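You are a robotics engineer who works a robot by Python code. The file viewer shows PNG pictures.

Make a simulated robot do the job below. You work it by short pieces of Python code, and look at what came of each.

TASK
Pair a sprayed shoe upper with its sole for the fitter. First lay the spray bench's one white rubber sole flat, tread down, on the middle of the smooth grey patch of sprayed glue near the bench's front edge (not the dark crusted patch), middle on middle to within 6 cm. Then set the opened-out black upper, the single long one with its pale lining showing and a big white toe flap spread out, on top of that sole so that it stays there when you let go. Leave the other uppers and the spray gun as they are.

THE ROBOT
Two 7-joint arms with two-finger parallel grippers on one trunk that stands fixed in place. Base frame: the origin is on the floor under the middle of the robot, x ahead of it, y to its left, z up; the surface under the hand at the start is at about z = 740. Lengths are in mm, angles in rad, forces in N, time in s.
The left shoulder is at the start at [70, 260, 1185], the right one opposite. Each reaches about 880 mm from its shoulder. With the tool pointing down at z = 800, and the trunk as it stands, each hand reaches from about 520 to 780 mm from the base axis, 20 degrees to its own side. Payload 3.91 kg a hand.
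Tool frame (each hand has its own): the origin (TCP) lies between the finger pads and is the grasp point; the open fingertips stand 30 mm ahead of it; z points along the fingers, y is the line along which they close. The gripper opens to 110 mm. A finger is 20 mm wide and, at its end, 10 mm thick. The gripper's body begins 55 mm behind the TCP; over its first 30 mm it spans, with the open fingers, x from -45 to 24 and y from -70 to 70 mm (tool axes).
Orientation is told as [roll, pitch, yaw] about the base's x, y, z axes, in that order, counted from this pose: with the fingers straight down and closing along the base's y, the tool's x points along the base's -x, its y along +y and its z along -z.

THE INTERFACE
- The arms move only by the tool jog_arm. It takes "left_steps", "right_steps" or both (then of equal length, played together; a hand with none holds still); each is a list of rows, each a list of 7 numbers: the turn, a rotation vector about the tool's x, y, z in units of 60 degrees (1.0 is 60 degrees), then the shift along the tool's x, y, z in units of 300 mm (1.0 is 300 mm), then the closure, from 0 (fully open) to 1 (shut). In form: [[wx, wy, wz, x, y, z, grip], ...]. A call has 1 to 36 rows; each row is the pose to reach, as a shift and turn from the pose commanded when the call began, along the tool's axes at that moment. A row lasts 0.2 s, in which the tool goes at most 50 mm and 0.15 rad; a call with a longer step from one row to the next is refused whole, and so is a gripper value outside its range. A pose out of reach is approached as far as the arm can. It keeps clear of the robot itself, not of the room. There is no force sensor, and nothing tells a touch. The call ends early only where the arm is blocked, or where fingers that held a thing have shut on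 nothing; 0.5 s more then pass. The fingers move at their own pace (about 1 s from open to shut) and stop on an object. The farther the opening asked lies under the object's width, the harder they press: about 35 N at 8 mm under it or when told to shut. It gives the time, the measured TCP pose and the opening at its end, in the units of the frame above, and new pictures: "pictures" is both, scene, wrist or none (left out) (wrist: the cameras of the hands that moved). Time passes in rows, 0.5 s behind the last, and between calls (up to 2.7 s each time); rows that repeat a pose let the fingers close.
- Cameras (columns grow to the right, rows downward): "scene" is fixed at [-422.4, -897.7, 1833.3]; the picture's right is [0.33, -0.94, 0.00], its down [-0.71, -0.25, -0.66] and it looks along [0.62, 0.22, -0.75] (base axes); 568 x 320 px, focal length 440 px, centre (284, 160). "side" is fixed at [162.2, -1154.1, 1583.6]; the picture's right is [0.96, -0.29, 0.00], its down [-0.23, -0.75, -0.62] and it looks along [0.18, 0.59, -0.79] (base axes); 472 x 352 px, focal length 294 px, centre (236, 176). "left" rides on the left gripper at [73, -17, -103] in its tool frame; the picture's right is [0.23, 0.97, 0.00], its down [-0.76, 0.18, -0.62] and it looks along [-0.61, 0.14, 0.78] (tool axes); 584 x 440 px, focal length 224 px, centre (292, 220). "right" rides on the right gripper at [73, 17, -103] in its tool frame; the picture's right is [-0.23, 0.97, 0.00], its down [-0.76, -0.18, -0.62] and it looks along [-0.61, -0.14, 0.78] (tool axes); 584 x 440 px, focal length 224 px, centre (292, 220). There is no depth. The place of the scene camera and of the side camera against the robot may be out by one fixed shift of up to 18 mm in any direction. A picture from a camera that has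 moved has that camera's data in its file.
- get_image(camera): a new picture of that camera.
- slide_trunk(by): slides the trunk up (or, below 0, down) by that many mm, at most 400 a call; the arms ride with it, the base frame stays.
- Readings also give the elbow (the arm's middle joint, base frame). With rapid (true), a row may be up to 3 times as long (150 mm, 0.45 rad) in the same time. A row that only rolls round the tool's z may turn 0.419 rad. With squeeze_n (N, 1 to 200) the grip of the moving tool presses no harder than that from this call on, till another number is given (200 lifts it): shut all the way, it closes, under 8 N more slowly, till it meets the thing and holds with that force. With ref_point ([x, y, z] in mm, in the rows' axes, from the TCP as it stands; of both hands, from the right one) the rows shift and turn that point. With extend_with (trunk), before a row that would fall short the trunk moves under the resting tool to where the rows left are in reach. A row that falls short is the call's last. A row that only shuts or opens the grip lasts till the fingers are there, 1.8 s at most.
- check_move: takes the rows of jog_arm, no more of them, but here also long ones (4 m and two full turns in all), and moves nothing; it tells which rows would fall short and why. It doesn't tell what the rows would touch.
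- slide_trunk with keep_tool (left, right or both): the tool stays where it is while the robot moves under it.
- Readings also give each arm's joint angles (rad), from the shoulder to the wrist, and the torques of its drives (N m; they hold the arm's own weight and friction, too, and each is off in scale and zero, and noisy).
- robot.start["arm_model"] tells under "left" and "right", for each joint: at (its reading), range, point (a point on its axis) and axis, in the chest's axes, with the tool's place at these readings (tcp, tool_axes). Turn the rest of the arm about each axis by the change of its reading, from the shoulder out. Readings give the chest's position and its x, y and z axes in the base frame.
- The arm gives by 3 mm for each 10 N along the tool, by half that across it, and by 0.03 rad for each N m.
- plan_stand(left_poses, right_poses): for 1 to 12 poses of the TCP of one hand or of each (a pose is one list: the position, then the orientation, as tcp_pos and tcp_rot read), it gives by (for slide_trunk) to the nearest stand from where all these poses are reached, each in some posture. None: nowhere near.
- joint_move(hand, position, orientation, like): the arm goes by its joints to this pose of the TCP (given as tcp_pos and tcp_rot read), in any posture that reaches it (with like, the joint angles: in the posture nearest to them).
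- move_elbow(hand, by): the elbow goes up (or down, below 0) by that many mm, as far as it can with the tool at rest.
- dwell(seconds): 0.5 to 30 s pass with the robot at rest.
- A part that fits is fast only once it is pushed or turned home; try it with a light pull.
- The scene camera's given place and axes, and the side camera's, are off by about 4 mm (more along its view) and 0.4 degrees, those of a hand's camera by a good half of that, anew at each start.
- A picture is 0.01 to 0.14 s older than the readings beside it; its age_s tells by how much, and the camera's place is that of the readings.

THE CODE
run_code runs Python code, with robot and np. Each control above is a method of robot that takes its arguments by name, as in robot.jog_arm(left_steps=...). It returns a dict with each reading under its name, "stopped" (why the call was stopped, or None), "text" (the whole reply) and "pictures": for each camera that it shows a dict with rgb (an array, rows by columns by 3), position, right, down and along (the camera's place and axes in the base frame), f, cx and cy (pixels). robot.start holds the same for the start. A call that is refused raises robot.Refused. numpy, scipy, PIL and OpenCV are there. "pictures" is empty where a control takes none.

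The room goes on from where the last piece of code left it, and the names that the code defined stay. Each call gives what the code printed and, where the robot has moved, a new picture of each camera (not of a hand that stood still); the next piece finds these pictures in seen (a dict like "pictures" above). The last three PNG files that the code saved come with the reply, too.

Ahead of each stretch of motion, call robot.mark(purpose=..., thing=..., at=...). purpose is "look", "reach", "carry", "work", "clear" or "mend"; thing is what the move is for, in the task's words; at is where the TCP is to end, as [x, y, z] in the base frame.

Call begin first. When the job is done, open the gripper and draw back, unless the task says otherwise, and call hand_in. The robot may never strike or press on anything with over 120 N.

Request:
begin()

```text
The code runs in /workdir/runs/start0.
time_s: 0.0
left_tcp_pos: [449.0, -79.9, 1045.6]
left_tcp_rot: [-0.002, -0.001, 0.0]
left_opening: 109.7
left_joint angles: [2.314, -0.276, -2.152, 1.621, -0.716, 0.674, -2.731]
left_joint torques: [16.86, 9.29, 3.32, -4.85, -0.12, 0.04, 0.24]
left_elbow: [343.9, 133.1, 1413.6]
right_tcp_pos: [436.8, -469.6, 996.6]
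right_tcp_rot: [-0.001, 0.0, -0.002]
right_opening: 110.4
right_joint angles: [-0.559, 2.365, 0.141, 2.002, -0.792, 0.375, 2.449]
right_joint torques: [14.27, 12.2, 4.36, -2.71, 0.23, 0.14, 0.17]
right_elbow: [238.8, -522.1, 1400.8]
trunk travel left (down, up): [-695.0, 245.0]
chest position: [-0.4, 0.1, 1184.5]
chest axes: [[1.0, -0.0004, -0.0002], [0.0004, 1.0, 0.0003], [0.0002, -0.0003, 1.0]]
at 0 s; pictures: scene, right, left, side
```

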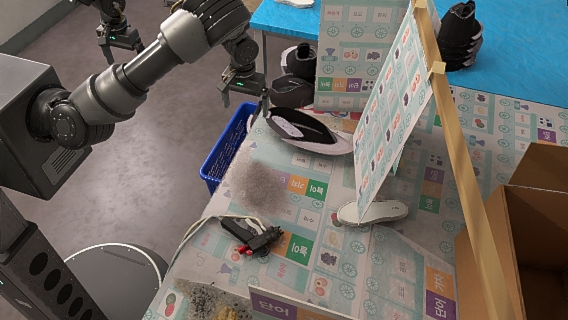

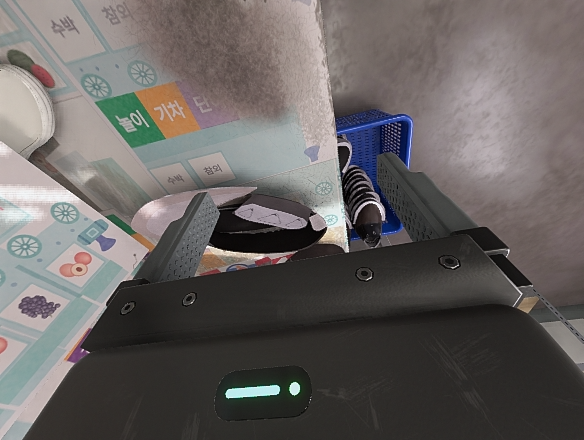

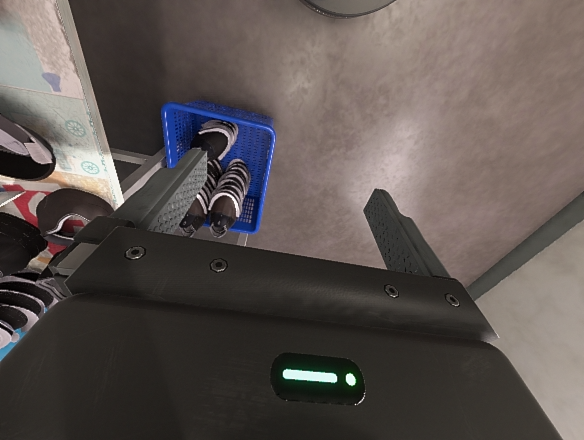

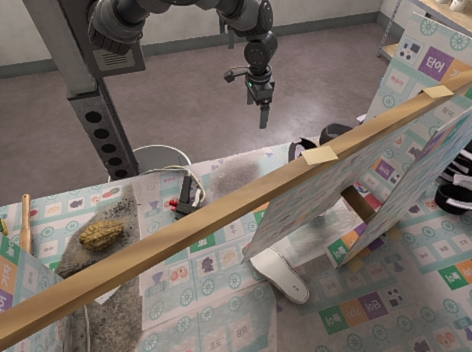

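```python
from PIL import Image
import json
S=robot.start
print(S.keys())
P=S['pictures']
for k,v in P.items():
    print(k,{a:(np.round(b,3).tolist() if a!='rgb' else b.shape) for a,b in v.items()})
print(S['arm_model'])
def save(p,name,sc=3,box=None):
    im=Image.fromarray(p['rgb'] if isinstance(p,dict) else p)
    if box: im=im.crop(box)
    im=im.resize((int(im.width*sc),int(im.height*sc)),Image.LANCZOS)
    im.save(name)
save(P['scene'],'a.png');save(P['side'],'b.png');save(P['right'],'c.png',2.5)
```

```text
dict_keys(['stopped', 'text', 'time_s', 'left_tcp_pos', 'left_tcp_rot', 'left_opening', 'left_joint angles', 'left_joint torques', 'left_elbow', 'right_tcp_pos', 'right_tcp_rot', 'right_opening', 'right_joint angles', 'right_joint torques', 'right_elbow', 'trunk travel left (down, up)', 'chest position', 'chest axes', 'pictures', 'arm_model'])
scene {'position': [-422.4, -897.7, 1833.3], 'right': [0.331, -0.944, 0.0], 'down': [-0.712, -0.25, -0.657], 'along': [0.62, 0.217, -0.754], 'f': 439.6, 'cx': 284.0, 'cy': 160.0, 'age_s': 0.039, 'rgb': (320, 568, 3)}
right {'position': [364.0, -451.8, 1102.4], 'right': [0.228, 0.974, -0.0], 'down': [0.762, -0.179, 0.622], 'along': [0.605, -0.142, -0.783], 'f': 224.3, 'cx': 292.0, 'cy': 220.0, 'age_s': 0.045, 'rgb': (440, 584, 3)}
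left {'position': [378.1, -96.6, 1148.7], 'right': [-0.228, 0.974, 0.0], 'down': [0.761, 0.178, 0.624], 'along': [0.607, 0.142, -0.782], 'f': 224.3, 'cx': 292.0, 'cy': 220.0, 'age_s': 0.031, 'rgb': (440, 584, 3)}
side {'position': [162.2, -1154.1, 1583.6], 'right': [0.956, -0.294, 0.0], 'down': [-0.231, -0.751, -0.618], 'along': [0.181, 0.591, -0.786], 'f': 293.9, 'cx': 236.0, 'cy': 176.0, 'age_s': 0.064, 'rgb': (352, 472, 3)}
{'left': {'at': [2.315, -0.27576, -2.15251, 1.62071, -0.71611, 0.67335, -2.73144], 'range': [[-1.15192, 2.96706], [-0.40143, 2.56563], [-2.56563, 2.56563], [0.03491, 2.51327], [-1.46608, 1.46608], [-2.00713, 2.00713], [-3.00197, 3.00197]], 'point': [[69.8, 188.1, 0.0], [69.8, 260.5, 0.0], [150.2, 229.6, 74.0], [344.0, 132.6, 229.4], [405.5, -60.3, 111.9], [449.8, -79.6, 51.2], [449.8, -79.6, -3.8]], 'axis': [[0.0, -1.0, 0.0003], [-0.6775, 0.0002, 0.7355], [-0.7077, 0.2721, -0.652], [0.6761, 0.5286, -0.5133], [-0.717, 0.3119, -0.6233], [0.3988, 0.917, 0.0001], [0.0002, -0.0002, 1.0]], 'slides': [False, False, False, False, False, False, False], 'tcp': [449.8, -79.6, -138.8], 'tool_axes': [[-1.0, 0.0002, 0.0002], [0.0002, 1.0, 0.0002], [-0.0002, 0.0002, -1.0]]}, 'right': {'at': [-0.55816, 2.36527, 0.14155, 2.00137, -0.79308, 0.3749, 2.44887], 'range': [[-1.15192, 2.96706], [-0.40143, 2.56563], [-2.56563, 2.56563], [0.03491, 2.51327], [-1.46608, 1.46608], [-2.00713, 2.00713], [-3.00197, 3.00197]], 'point': [[69.8, -187.5, 0.1], [69.8, -259.8, 0.2], [112.7, -339.4, 68.9], [240.4, -521.8, 215.6], [414.2, -451.2, 75.5], [436.0, -469.3, 3.3], [436.1, -469.3, -51.7]], 'axis': [[0.0, -1.0, 0.0003], [-0.8483, 0.0001, 0.5295], [0.3778, -0.7005, 0.6055], [0.2475, 0.7066, 0.663], [0.7157, -0.5946, 0.3665], [0.639, 0.7692, 0.0], [0.0003, -0.0002, -1.0]], 'slides':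 [False, False, False, False, False, False, False], 'tcp': [436.1, -469.4, -186.7], 'tool_axes': [[-1.0, 0.0005, -0.0003], [0.0005, 1.0, -0.0002], [0.0003, -0.0002, -1.0]]}}
at 0 s; pictures: a.png, b.png, c.png
```

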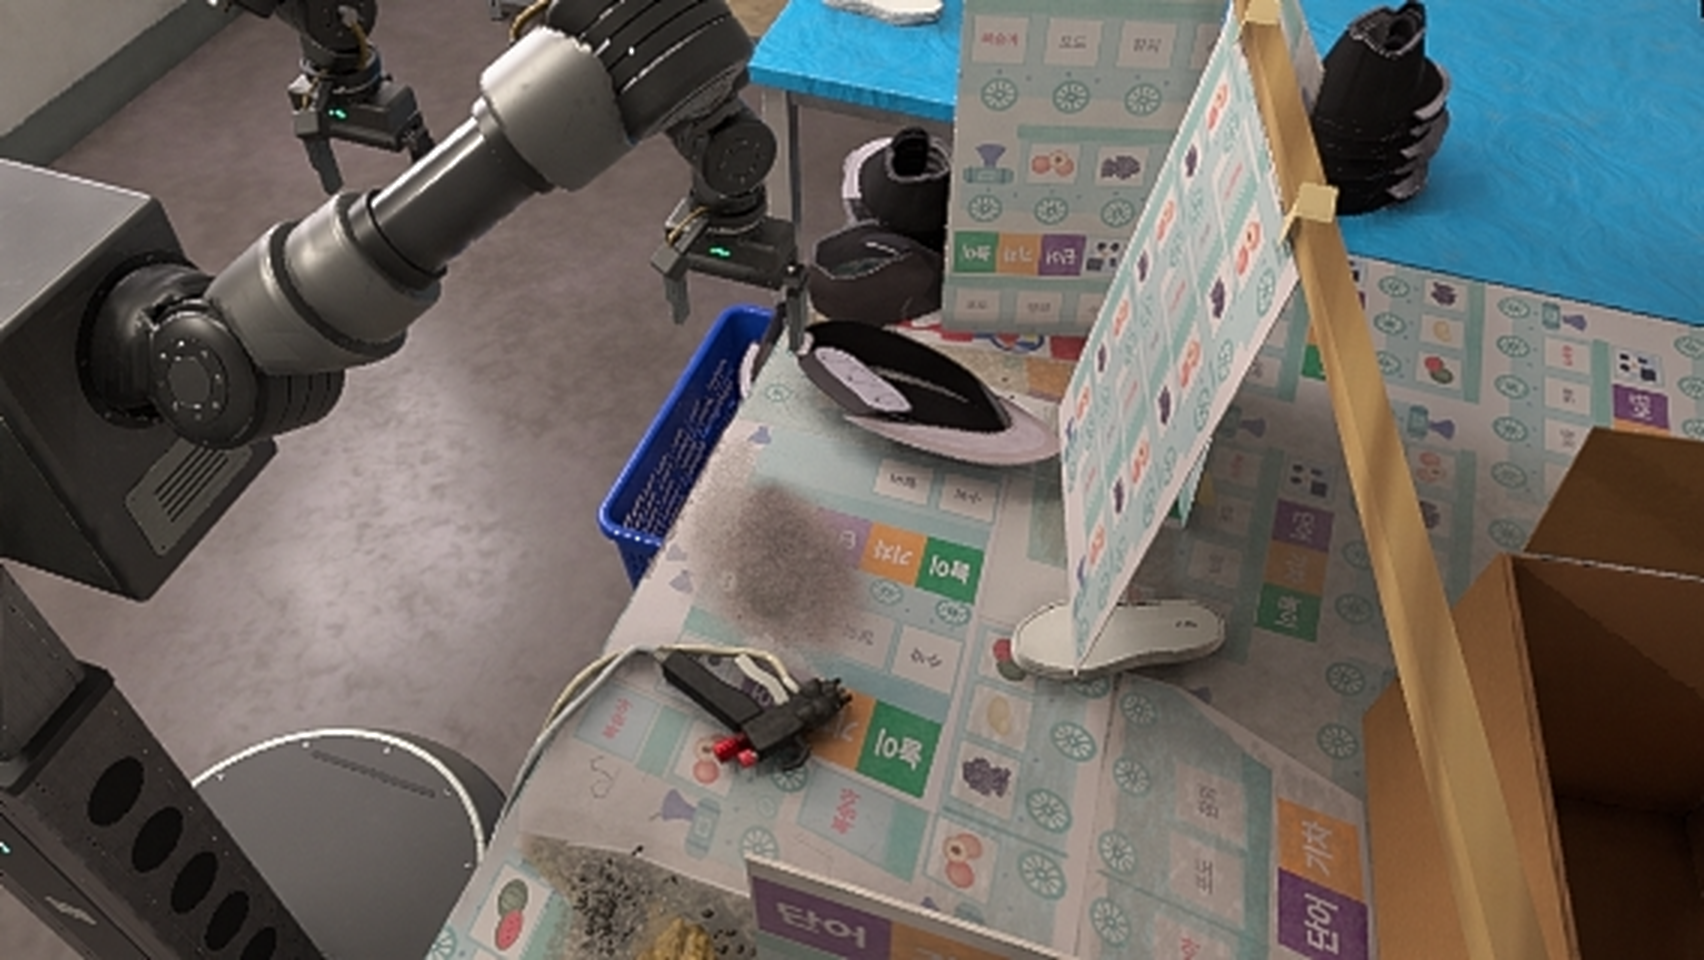

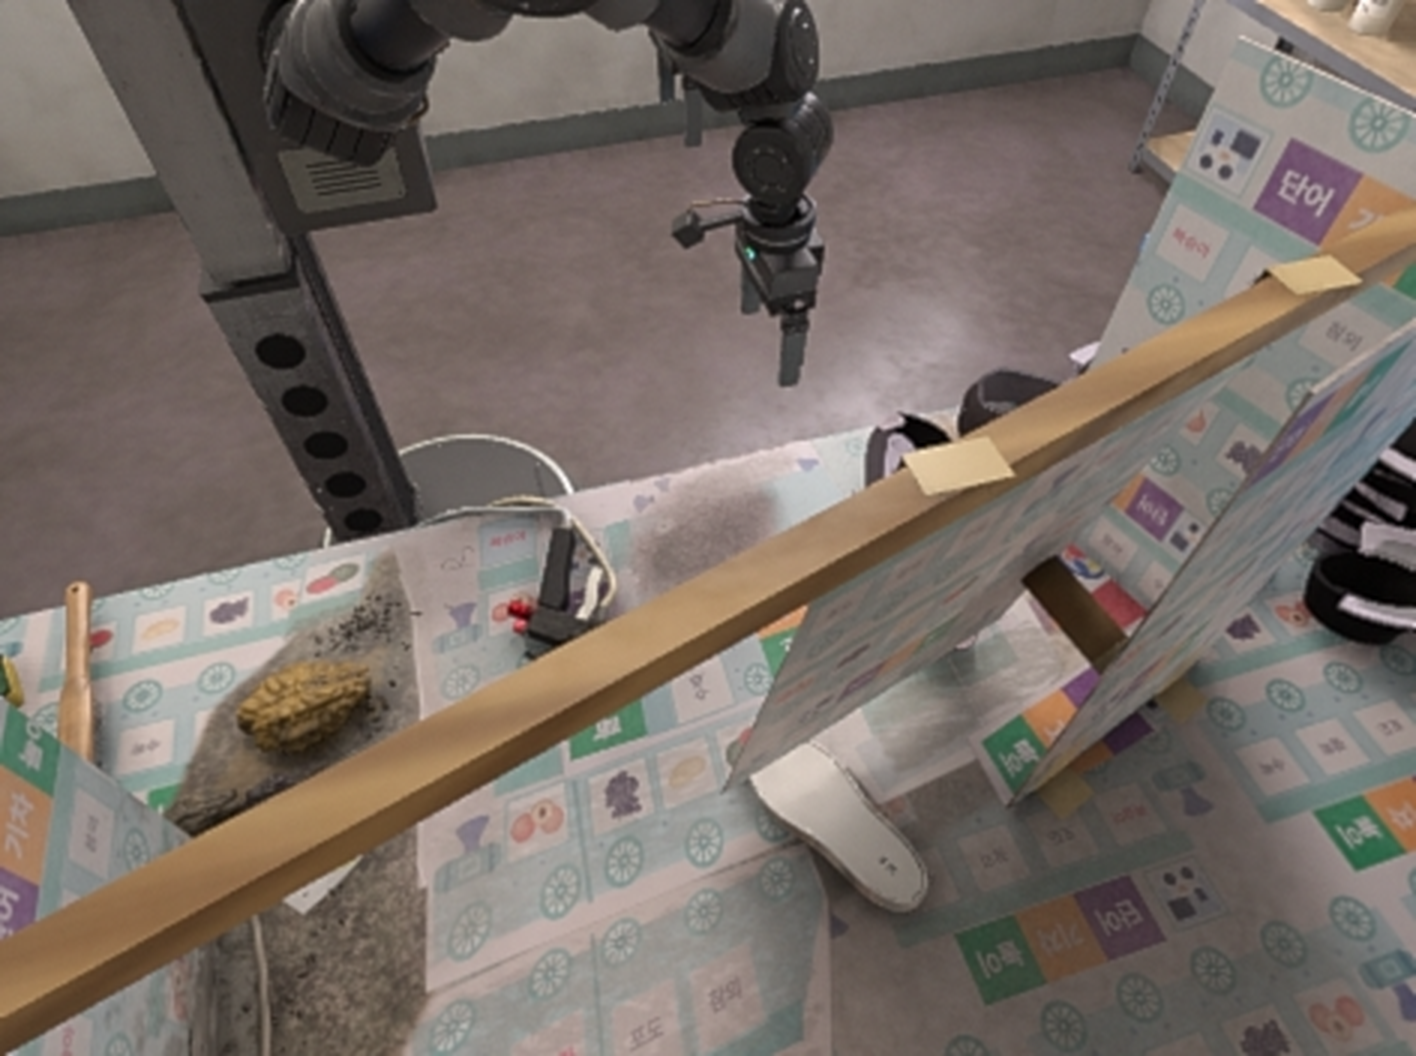

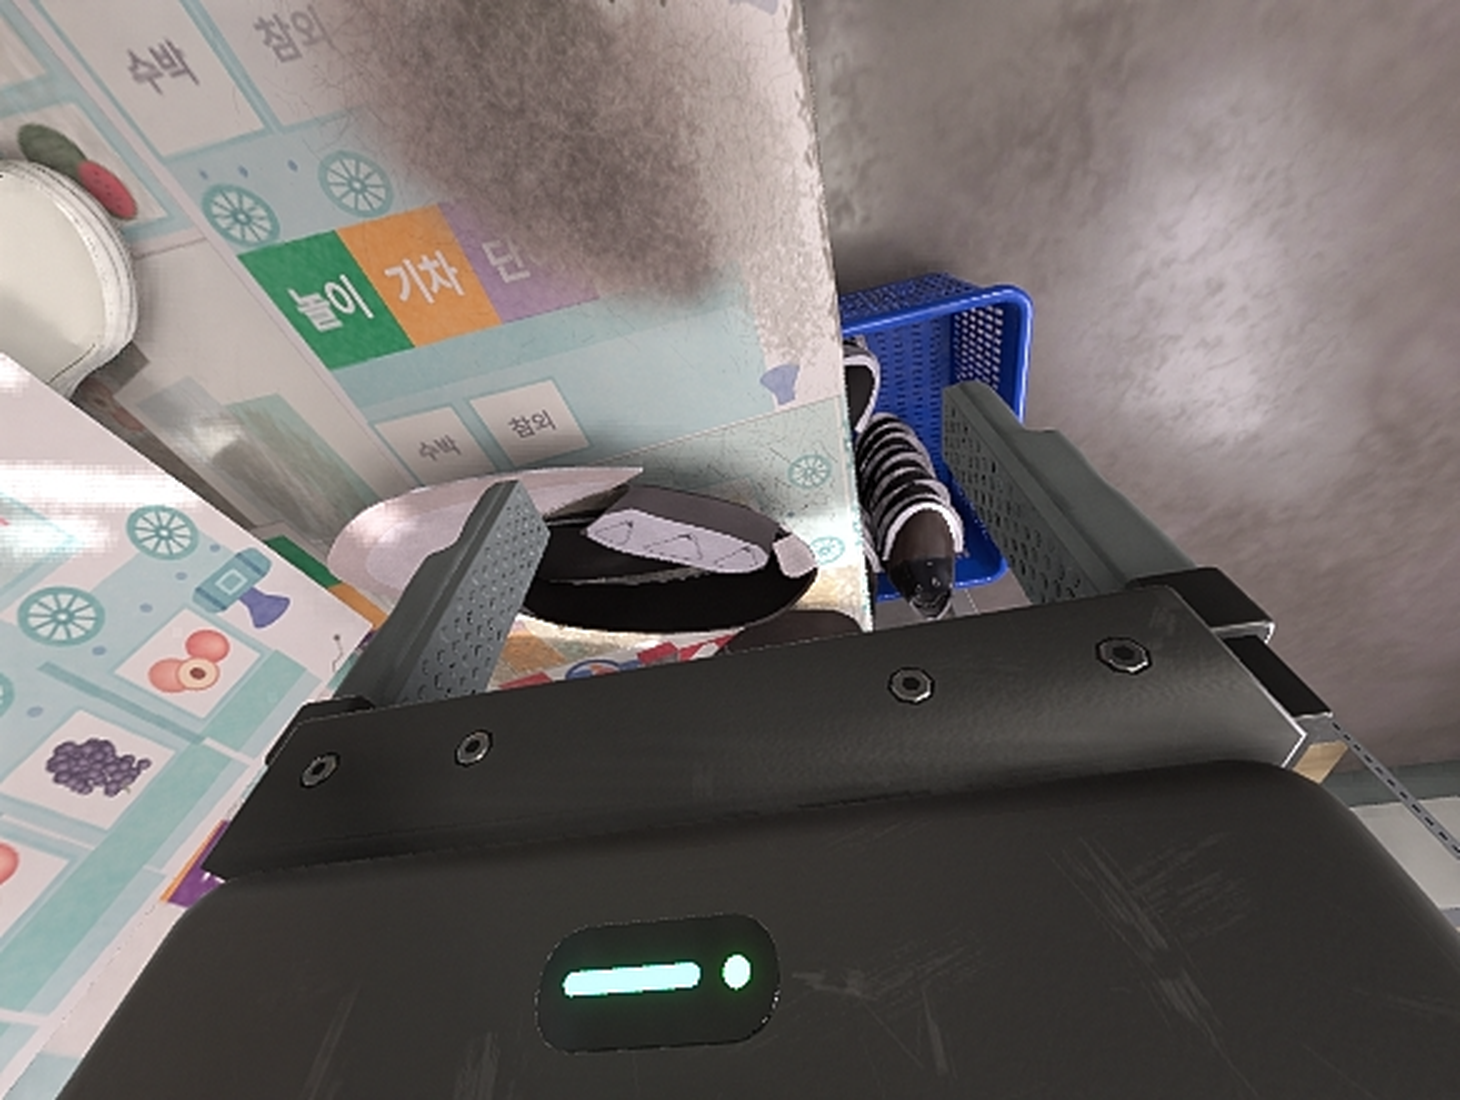

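```python
import cv2
from PIL import ImageDraw
def ray(p,u,v):
    d=np.array(p['along'])+np.array(p['right'])*(u-p['cx'])/p['f']+np.array(p['down'])*(v-p['cy'])/p['f']
    return np.array(p['position'],float),d/np.linalg.norm(d)
def onz(p,u,v,z=740):
    o,d=ray(p,u,v); return o+d*(z-o[2])/d[2]
def proj(p,X):
    X=np.asarray(X,float)-np.array(p['position'])
    z=X@np.array(p['along'])
    return np.stack([p['cx']+p['f']*(X@np.array(p['right']))/z,p['cy']+p['f']*(X@np.array(p['down']))/z],-1)
def tri(obs):
    A=np.zeros((3,3));b=np.zeros(3);rs=[]
    for p,u,v in obs:
        o,d=ray(p,u,v);M=np.eye(3)-np.outer(d,d);A+=M;b+=M@o;rs.append((o,M))
    X=np.linalg.solve(A,b)
    return X.round(1),[round(float(np.linalg.norm(M@(X-o))),1) for o,M in rs]
def ortho(p,x0,x1,y0,y1,z=740,s=1.5,grid=50):
    # image: right = +x, up = +y
    xs=np.arange(x0,x1,1/s);ys=np.arange(y1,y0,-1/s)
    X,Y=np.meshgrid(xs,ys);Q=np.stack([X,Y,np.full_like(X,z)],-1)
    uv=proj(p,Q).astype(np.float32)
    im=cv2.remap(p['rgb'],uv[...,0]-.5,uv[...,1]-.5,cv2.INTER_CUBIC)
    im[((Q-np.array(p['position']))@np.array(p['along']))<0]=0
    im=Image.fromarray(im);d=ImageDraw.Draw(im,'RGBA')
    for x in range(int(np.ceil(x0/grid)*grid),x1,grid):
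        d.line([((x-x0)*s,0),((x-x0)*s,im.height)],fill=(255,255,0,70));d.text(((x-x0)*s+2,2),str(x),fill=(255,0,0,255))
    for y in range(int(np.ceil(y0/grid)*grid),y1,grid):
        d.line([(0,(y1-y)*s),(im.width,(y1-y)*s)],fill=(255,255,0,70));d.text((2,(y1-y)*s+2),str(y),fill=(255,0,0,255))
    return im
for n,k in zip('abc',['scene','side','right']):
    ortho(P[k],50,900,-1050,-300).save(n+'.png')
```

```text
at 0 s; pictures: a.png, b.png, c.png
```

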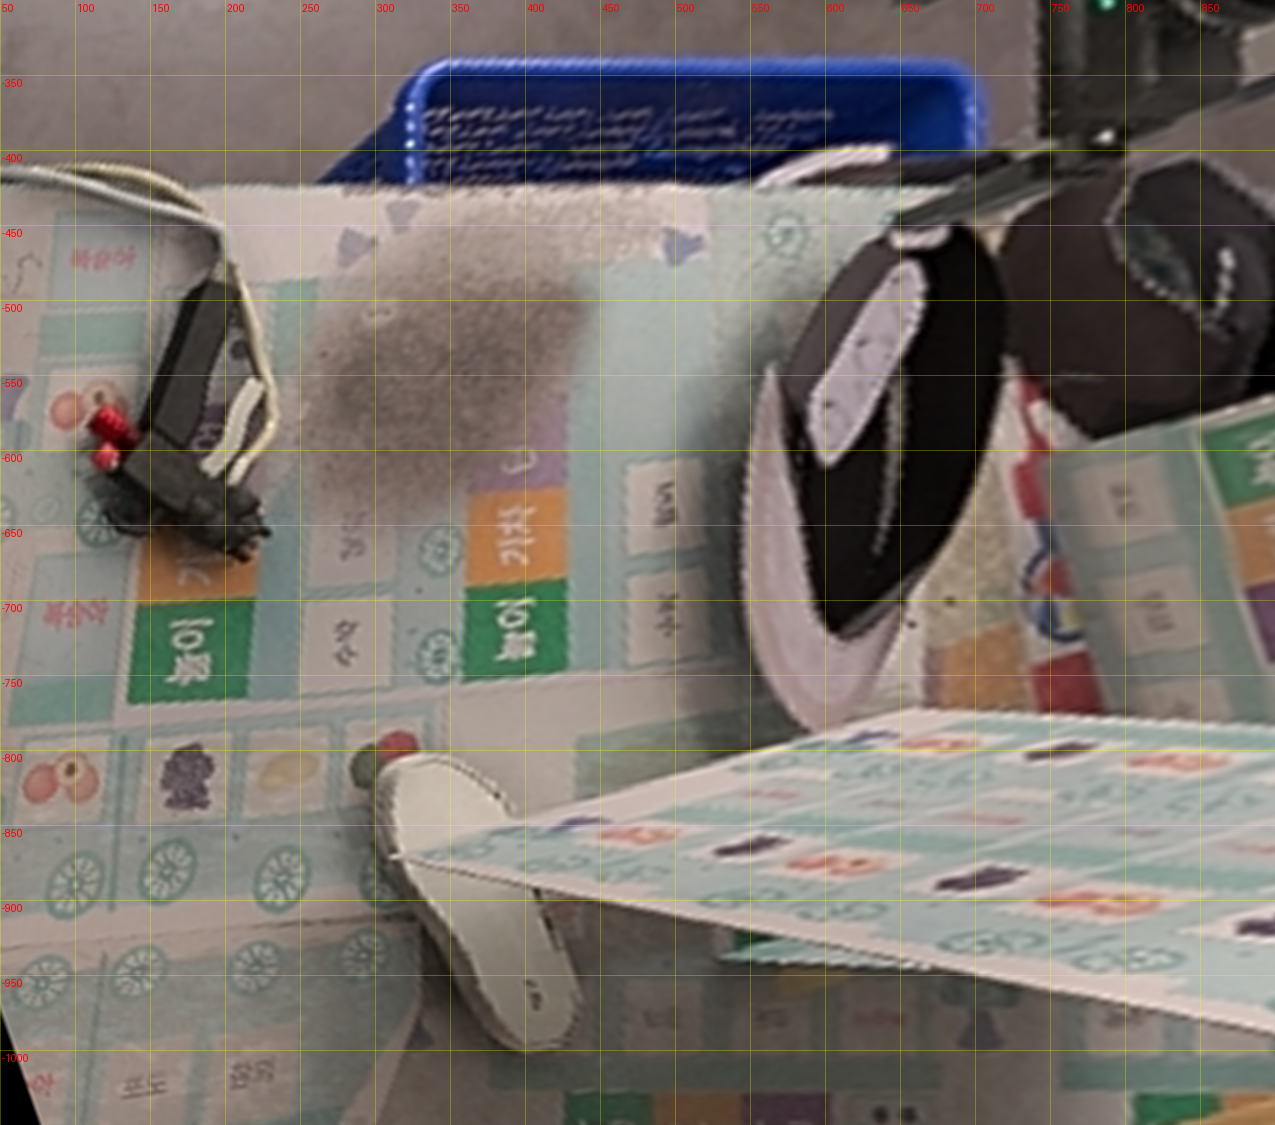

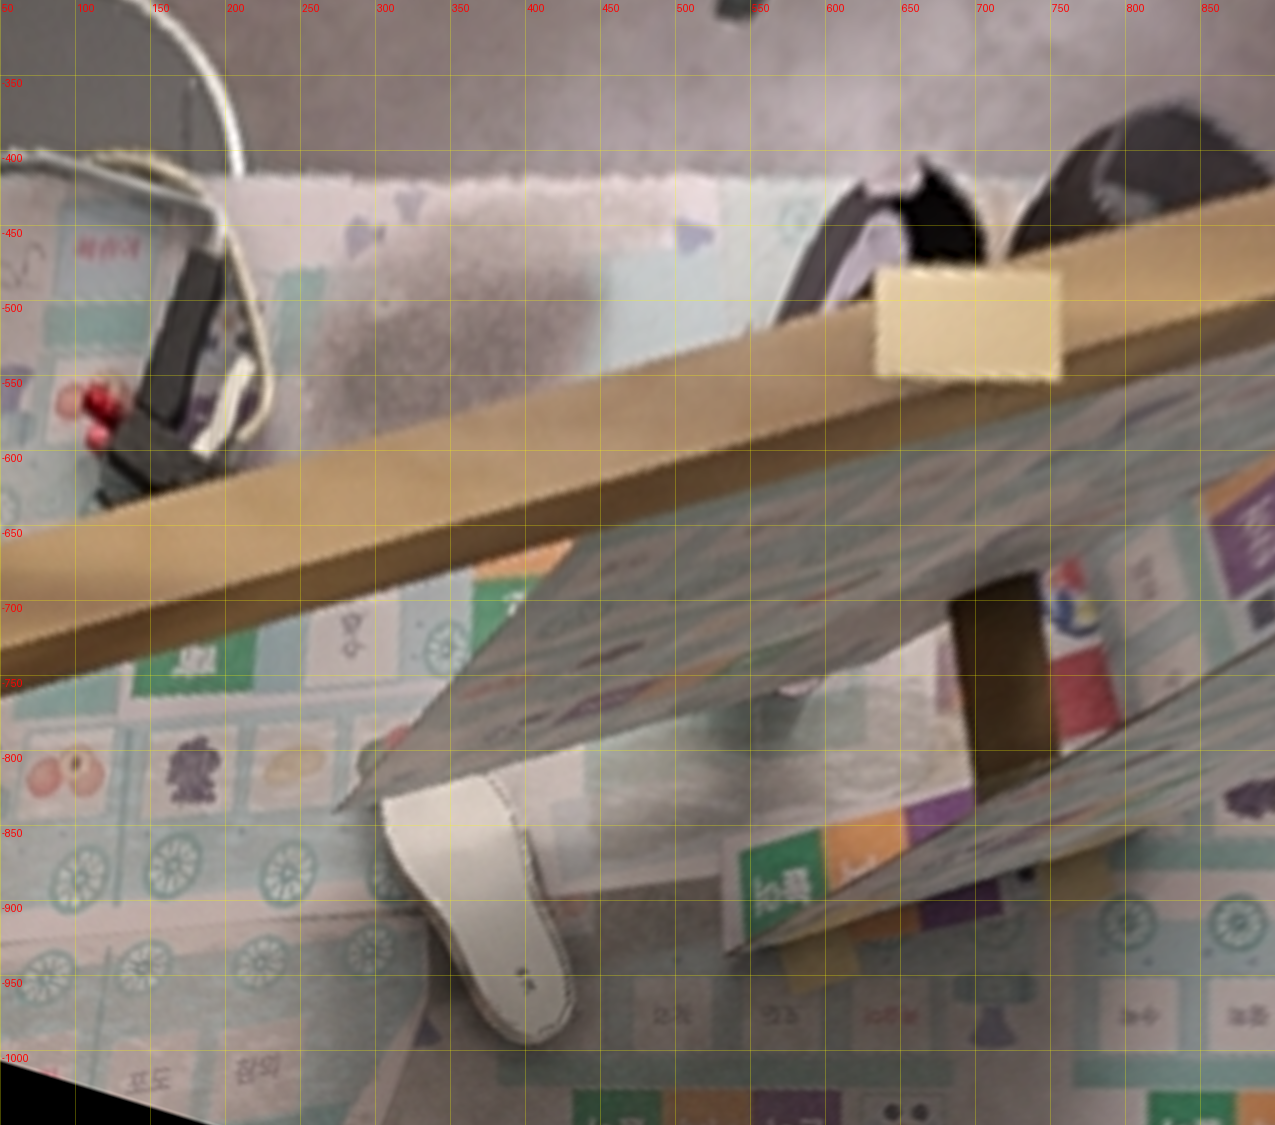

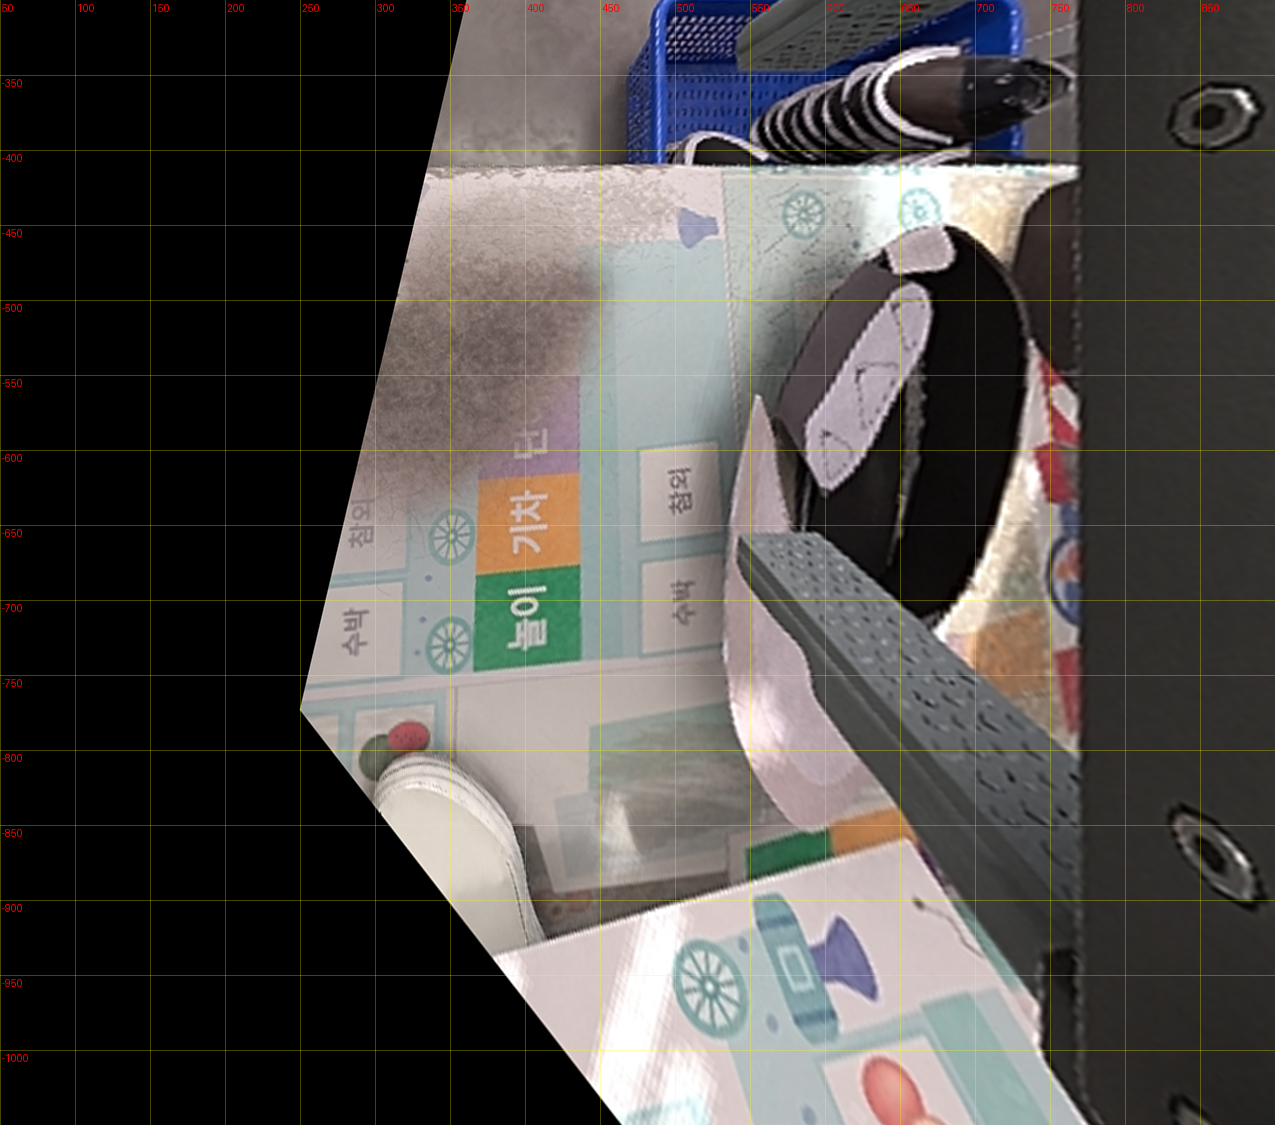

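```python
sc,sd,rw,lw=P['scene'],P['side'],P['right'],P['left']
print('poster near low',tri([(sc,358.7,223.7),(sd,241.3,263.7)]))
print('poster far low',tri([(sc,353,135.7),(rw,149.2,250.8)]))
print('tape near',tri([(sc,1312/3,203/3),(sd,958/3,467/3)]))
print('tape far',tri([(sc,1261/3,12/3),(sd,1314/3,274/3)]))
print('sole mark',tri([(sc,1186/3,624/3),(sd,888/3,866/3)]))
print('lamp',tri([(sc,760/3,435/3),(sd,808/3,465/3)]),tri([(rw,781/2.5,385/2.5),(lw,53,81)]))
print('wheel',tri([(rw,810/2.5,470/2.5),(lw,76,128)]),tri([(rw,827/2.5,549/2.5),(lw,90,167)]))
ortho(lw,400,900,-600,-300,s=2).save('a.png')
save(sc,'b.png',10,(320,180,425,245));save(sd,'c.png',10,(230,230,325,315))
for k in ['scene','side']:
    print(k,[proj(P[k],[436.8,-469.6+s*60,966.6])*3 for s in (1,-1)])
```

```text
poster near low (array([ 263.3, -871.2,  818.7]), [2.1, 2.1])
poster far low (array([ 596.8, -779.4,  809.1]), [3.5, 3.5])
tape near (array([ 334.8, -947.7, 1307.4]), [1.5, 1.5])
tape far (array([ 565.6, -883.7, 1308.7]), [3.3, 3.3])
sole mark (array([ 393.4, -959.9,  758.4]), [2.0, 2.0])
lamp (array([ 509.9, -459.1,  737.1]), [2.2, 2.2]) (array([ 513.7, -452. ,  736.7]), [2.2, 2.2])
wheel (array([ 584.1, -442.4,  736.5]), [1.6, 1.6]) (array([ 658.6, -439.4,  740.1]), [2.0, 2.0])
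scene [array([672.18208501, 312.30764083]), array([786.43159291, 340.0670405 ])]
side [array([747.80548266, 309.70261333]), array([785.28502197, 380.53501755])]
at 0 s; pictures: a.png, b.png, c.png
```

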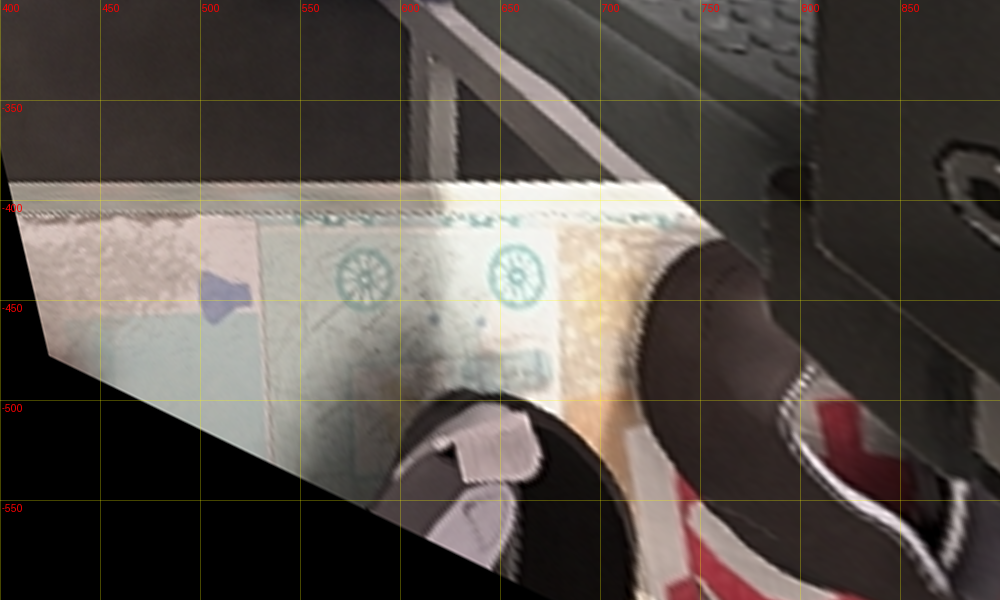

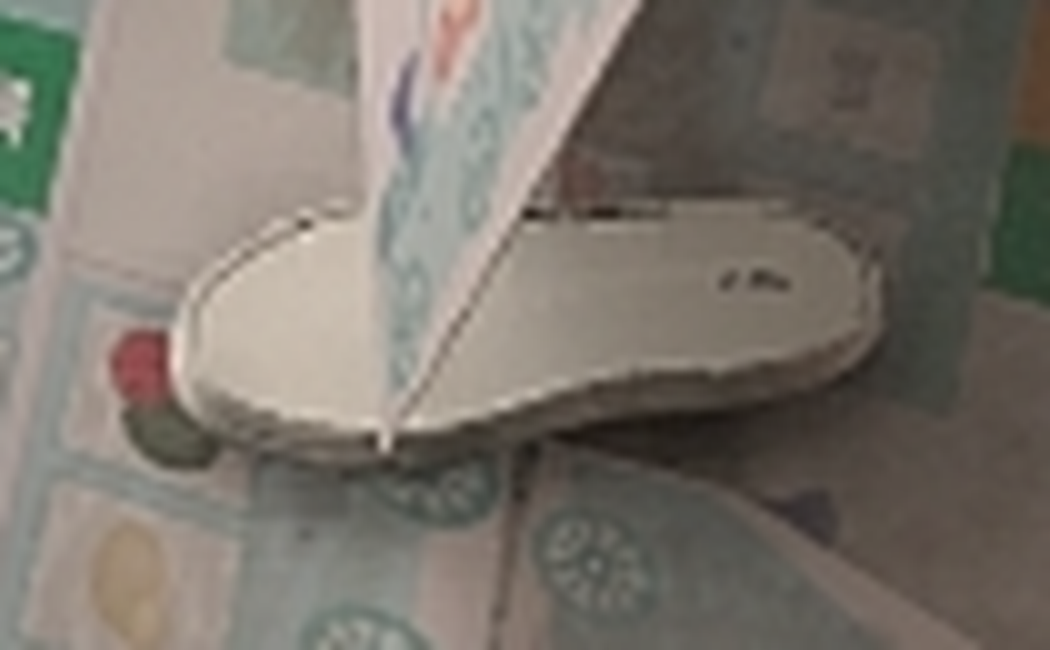

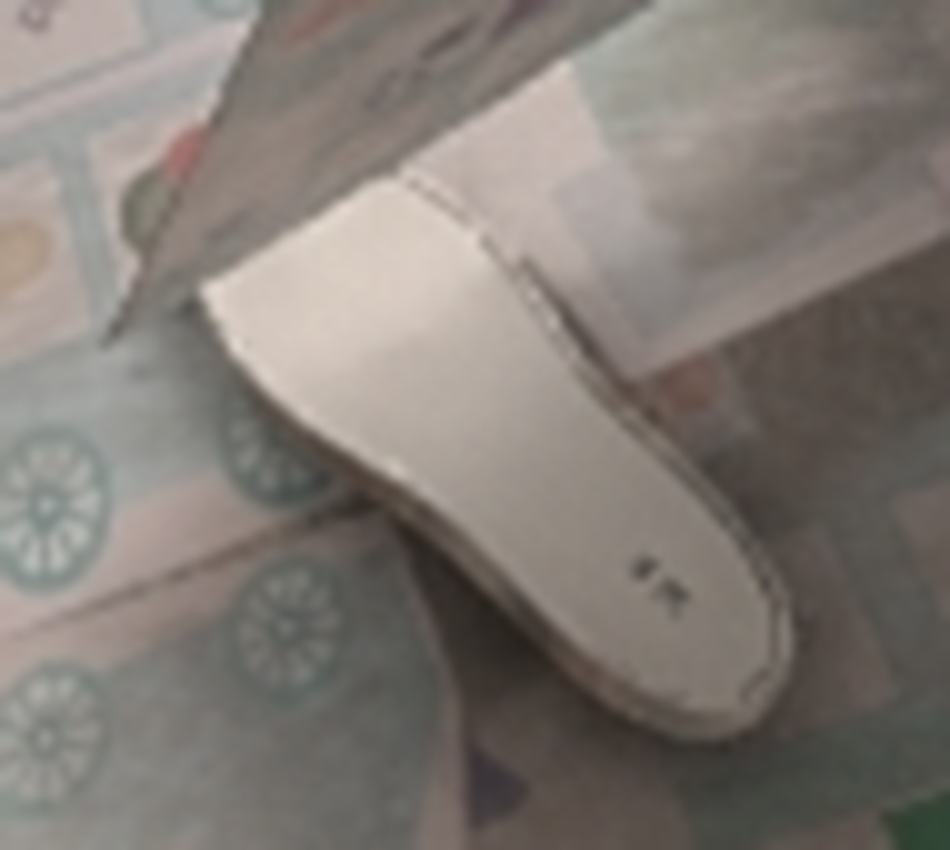

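```python
def avg(cam,n=6):
    ps=[robot.get_image(camera=cam) for _ in range(n)]
    ps=[p['pictures'][cam] if 'pictures' in p else p for p in ps]
    q=dict(ps[-1]);q['rgb']=np.mean([p['rgb'].astype(float) for p in ps],0).round().astype(np.uint8);return q
def gam(p,g=0.55):
    return (255*(p['rgb']/255.)**g).astype(np.uint8)
sc,sd,rw,lw=[avg(k) for k in ['scene','side','right','left']]
save(gam(sc),'a.png',11,(255,85,370,170));save(gam(rw),'b.png',6,(120,165,350,285));save(gam(lw),'c.png',8,(0,90,130,220))
```

```text
at 0 s; pictures: a.png, b.png, c.png
```

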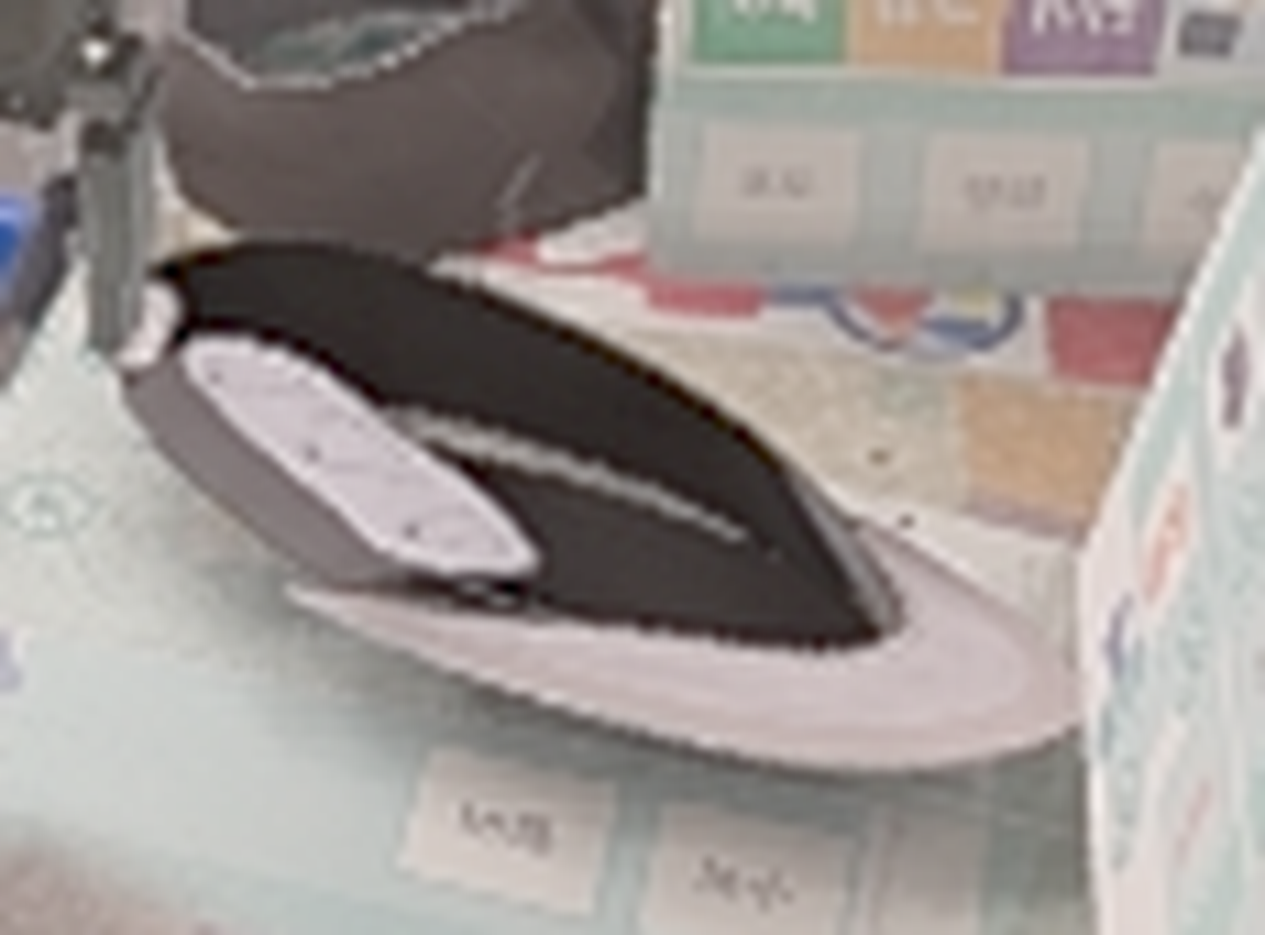

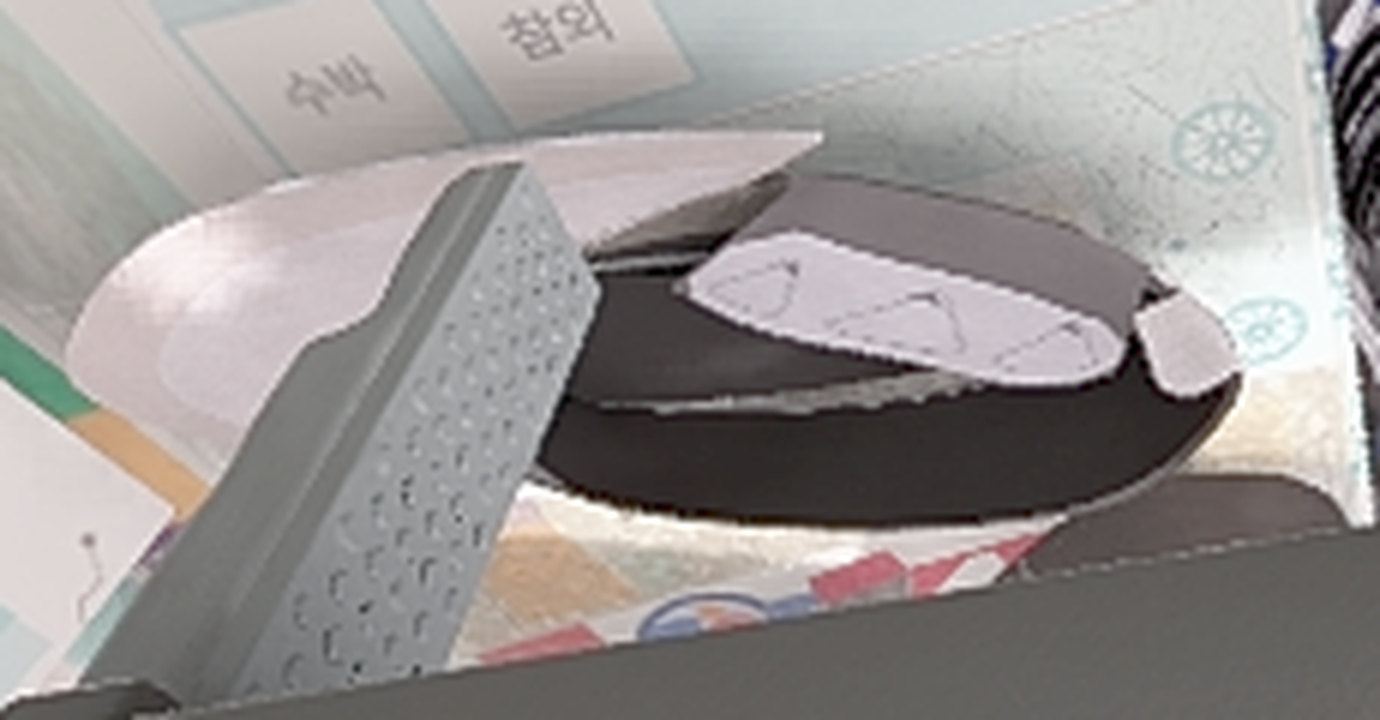

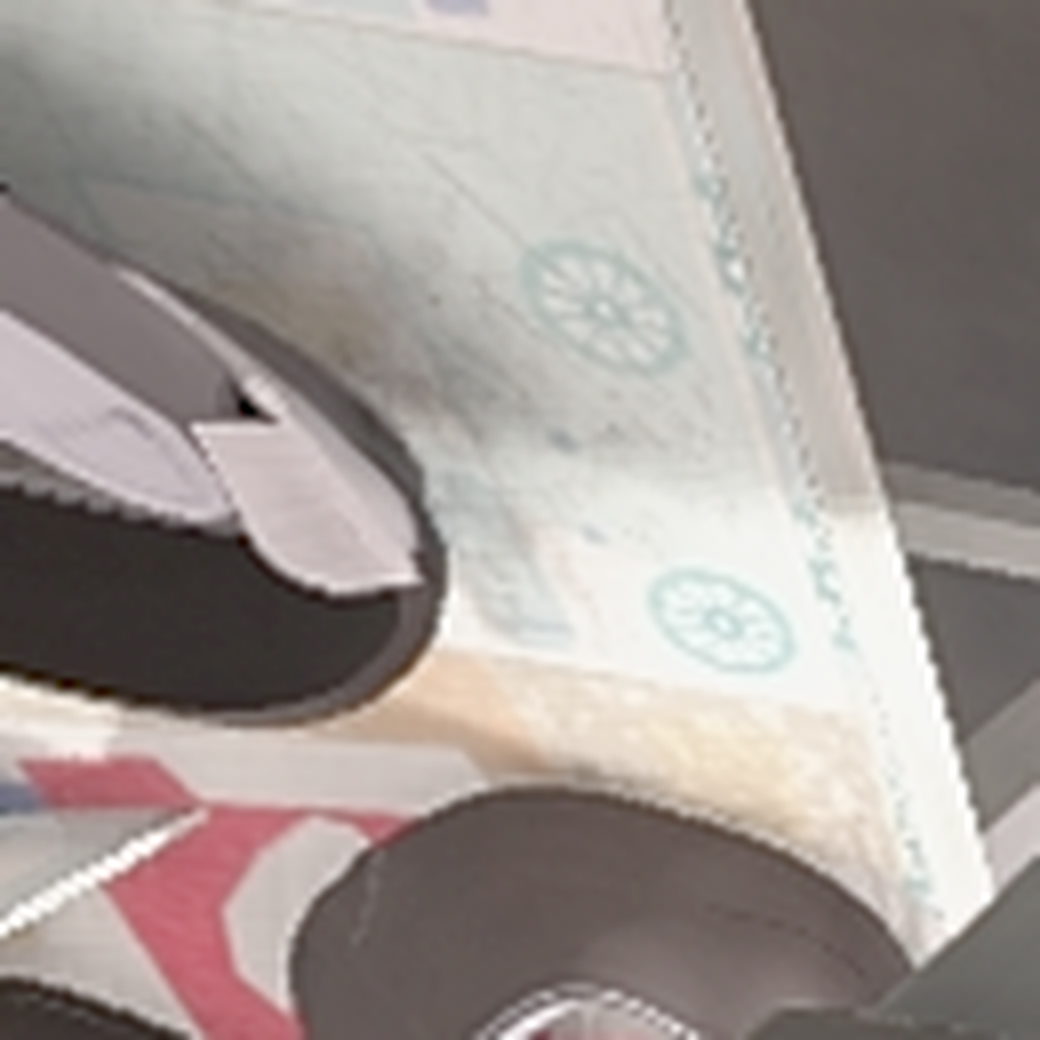

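```python
from scipy.optimize import least_squares
from scipy.spatial.transform import Rotation as Rot, Slerp
ZT=737.5
def raw_ortho(p,x0,x1,y0,y1,z,s=1):
    xs=np.arange(x0,x1,1/s);ys=np.arange(y1,y0,-1/s)
    X,Y=np.meshgrid(xs,ys);Q=np.stack([X,Y,np.full_like(X,z)],-1)
    uv=proj(p,Q).astype(np.float32)
    return cv2.remap(p['rgb'],uv[...,0]-.5,uv[...,1]-.5,cv2.INTER_CUBIC)
def off(pa,pb,x,y,h=25,m=18,z=ZT):
    A=cv2.GaussianBlur(raw_ortho(pa,x-h,x+h,y-h,y+h,z,2),(0,0),3);B=cv2.GaussianBlur(raw_ortho(pb,x-h-m,x+h+m,y-h-m,y+h+m,z,2),(0,0),2)
    r=cv2.matchTemplate(B,A,cv2.TM_CCOEFF_NORMED);_,mx,_,l=cv2.minMaxLoc(r)
    return l[0]/2-m,-(l[1]/2-m),round(mx,2)
for x,y in [(370,-740),(435,-680),(370,-680),(435,-620),(500,-660),(510,-455),(290,-720),(320,-775)]:
    print((x,y),off(rw,sc,x,y),off(rw,sd,x,y))
for x,y in [(175,-815),(90,-815),(240,-880),(160,-880),(215,-940),(150,-755),(100,-480)]:
    print((x,y),off(sd,sc,x,y))
```

```text
(370, -740) (-6.0, -5.0, 0.98) (-2.0, 18.0, 0.34)
(435, -680) (-6.5, -6.5, 0.99) (-10.5, -5.0, 0.34)
(370, -680) (-5.5, -6.0, 0.98) (-1.0, -18.0, 0.48)
(435, -620) (-6.5, -8.0, 0.98) (-18.0, 18.0, 0.0)
(500, -660) (-8.5, -7.0, 0.98) (-2.5, -18.0, 0.13)
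(510, -455) (-8.5, -11.5, 0.95) (-2.0, -4.0, 0.95)
(290, -720) (-3.5, -5.0, 0.72) (0.0, -4.0, 0.57)
(320, -775) (-5.5, -3.5, 0.93) (-6.5, -1.0, 0.73)
(175, -815) (-2.5, -5.0, 0.98)
(90, -815) (-1.5, -5.0, 0.97)
(240, -880) (-3.0, -4.5, 0.93)
(160, -880) (-2.0, -4.5, 0.97)
(215, -940) (-2.5, -4.0, 0.96)
(150, -755) (-1.5, -6.0, 0.76)
(100, -480) (-2.0, -7.5, 0.93)
at 0 s; pictures: none, as the robot has not moved
```

```python
def fix(p,k):
    q=dict(p);q['position']=np.array(p['position'])+{'scene':np.array([6.,6.5,0]),'side':np.array([2.5,1.5,0])}[k];return q
sc=fix(sc,'scene');sd=fix(sd,'side')
S_=lambda u,v:(sc,255+u/11,85+v/11)
R_=lambda u,v:(rw,120+u/6,165+v/6)
L_=lambda u,v:(lw,u/8,90+v/8)
print('flap tip',tri([S_(290,592),R_(822,133)]))
print('dot1',tri([S_(411,530),R_(795,268)]))
print('dot2',tri([S_(311,452),R_(932,298)]))
print('dot3',tri([S_(218,376),R_(1075,327),L_(135,415)]))
print('lining tip',tri([S_(538,568),R_(685,290)]))
print('tab1',tri([R_(1135,315),L_(192,427)]),'tab2',tri([R_(1240,372),L_(420,580)]))
print('toe tip',tri([S_(1120,680),R_(66,365)]),tri([(sd,963/3,648/3),R_(66,365)]))
print('poster near low',tri([(sc,358.5,225),(sd,240.3,264.7)]))
print('poster far low',tri([(sc,353,135.7),R_(175,515)]))
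print('sole mark',tri([(sc,395.8,208),(sd,296,288.5)]))
ims=[ortho(p,260,460,-1030,-760,z=760,s=2.5,grid=20) for p in (sc,sd,rw)]
Image.fromarray(np.hstack([np.array(i) for i in ims])).save('a.png')
ims=[ortho(p,200,520,-700,-400,z=ZT,s=1.8) for p in (sc,sd,rw)]
Image.fromarray(np.hstack([np.array(i) for i in ims])).save('b.png')
```

```text
flap tip (array([ 531.2, -549.7,  783.1]), [0.1, 0.1])
dot1 (array([ 575.4, -573.8,  776.6]), [1.1, 1.1])
dot2 (array([ 591.3, -535.7,  782.6]), [1.0, 1.0])
dot3 (array([ 604.7, -497.8,  789.7]), [1.8, 3.0, 2.9])
lining tip (array([ 581.2, -613.1,  767.8]), [1.2, 1.2])
tab1 (array([ 596.8, -476.7,  800.3]), [1.6, 1.6]) tab2 (array([ 625.7, -450.4,  797.4]), [2.7, 2.7])
toe tip (array([ 554.6, -793.7,  798.3]), [7.0, 7.0]) (array([ 548.5, -788.3,  797.7]), [1.2, 1.2])
poster near low (array([ 264.6, -867.6,  815.9]), [1.1, 1.1])
poster far low (array([ 593.8, -773.6,  815.7]), [1.8, 1.8])
sole mark (array([ 397. , -956.3,  759.9]), [0.3, 0.3])
at 0 s; pictures: a.png, b.png
```

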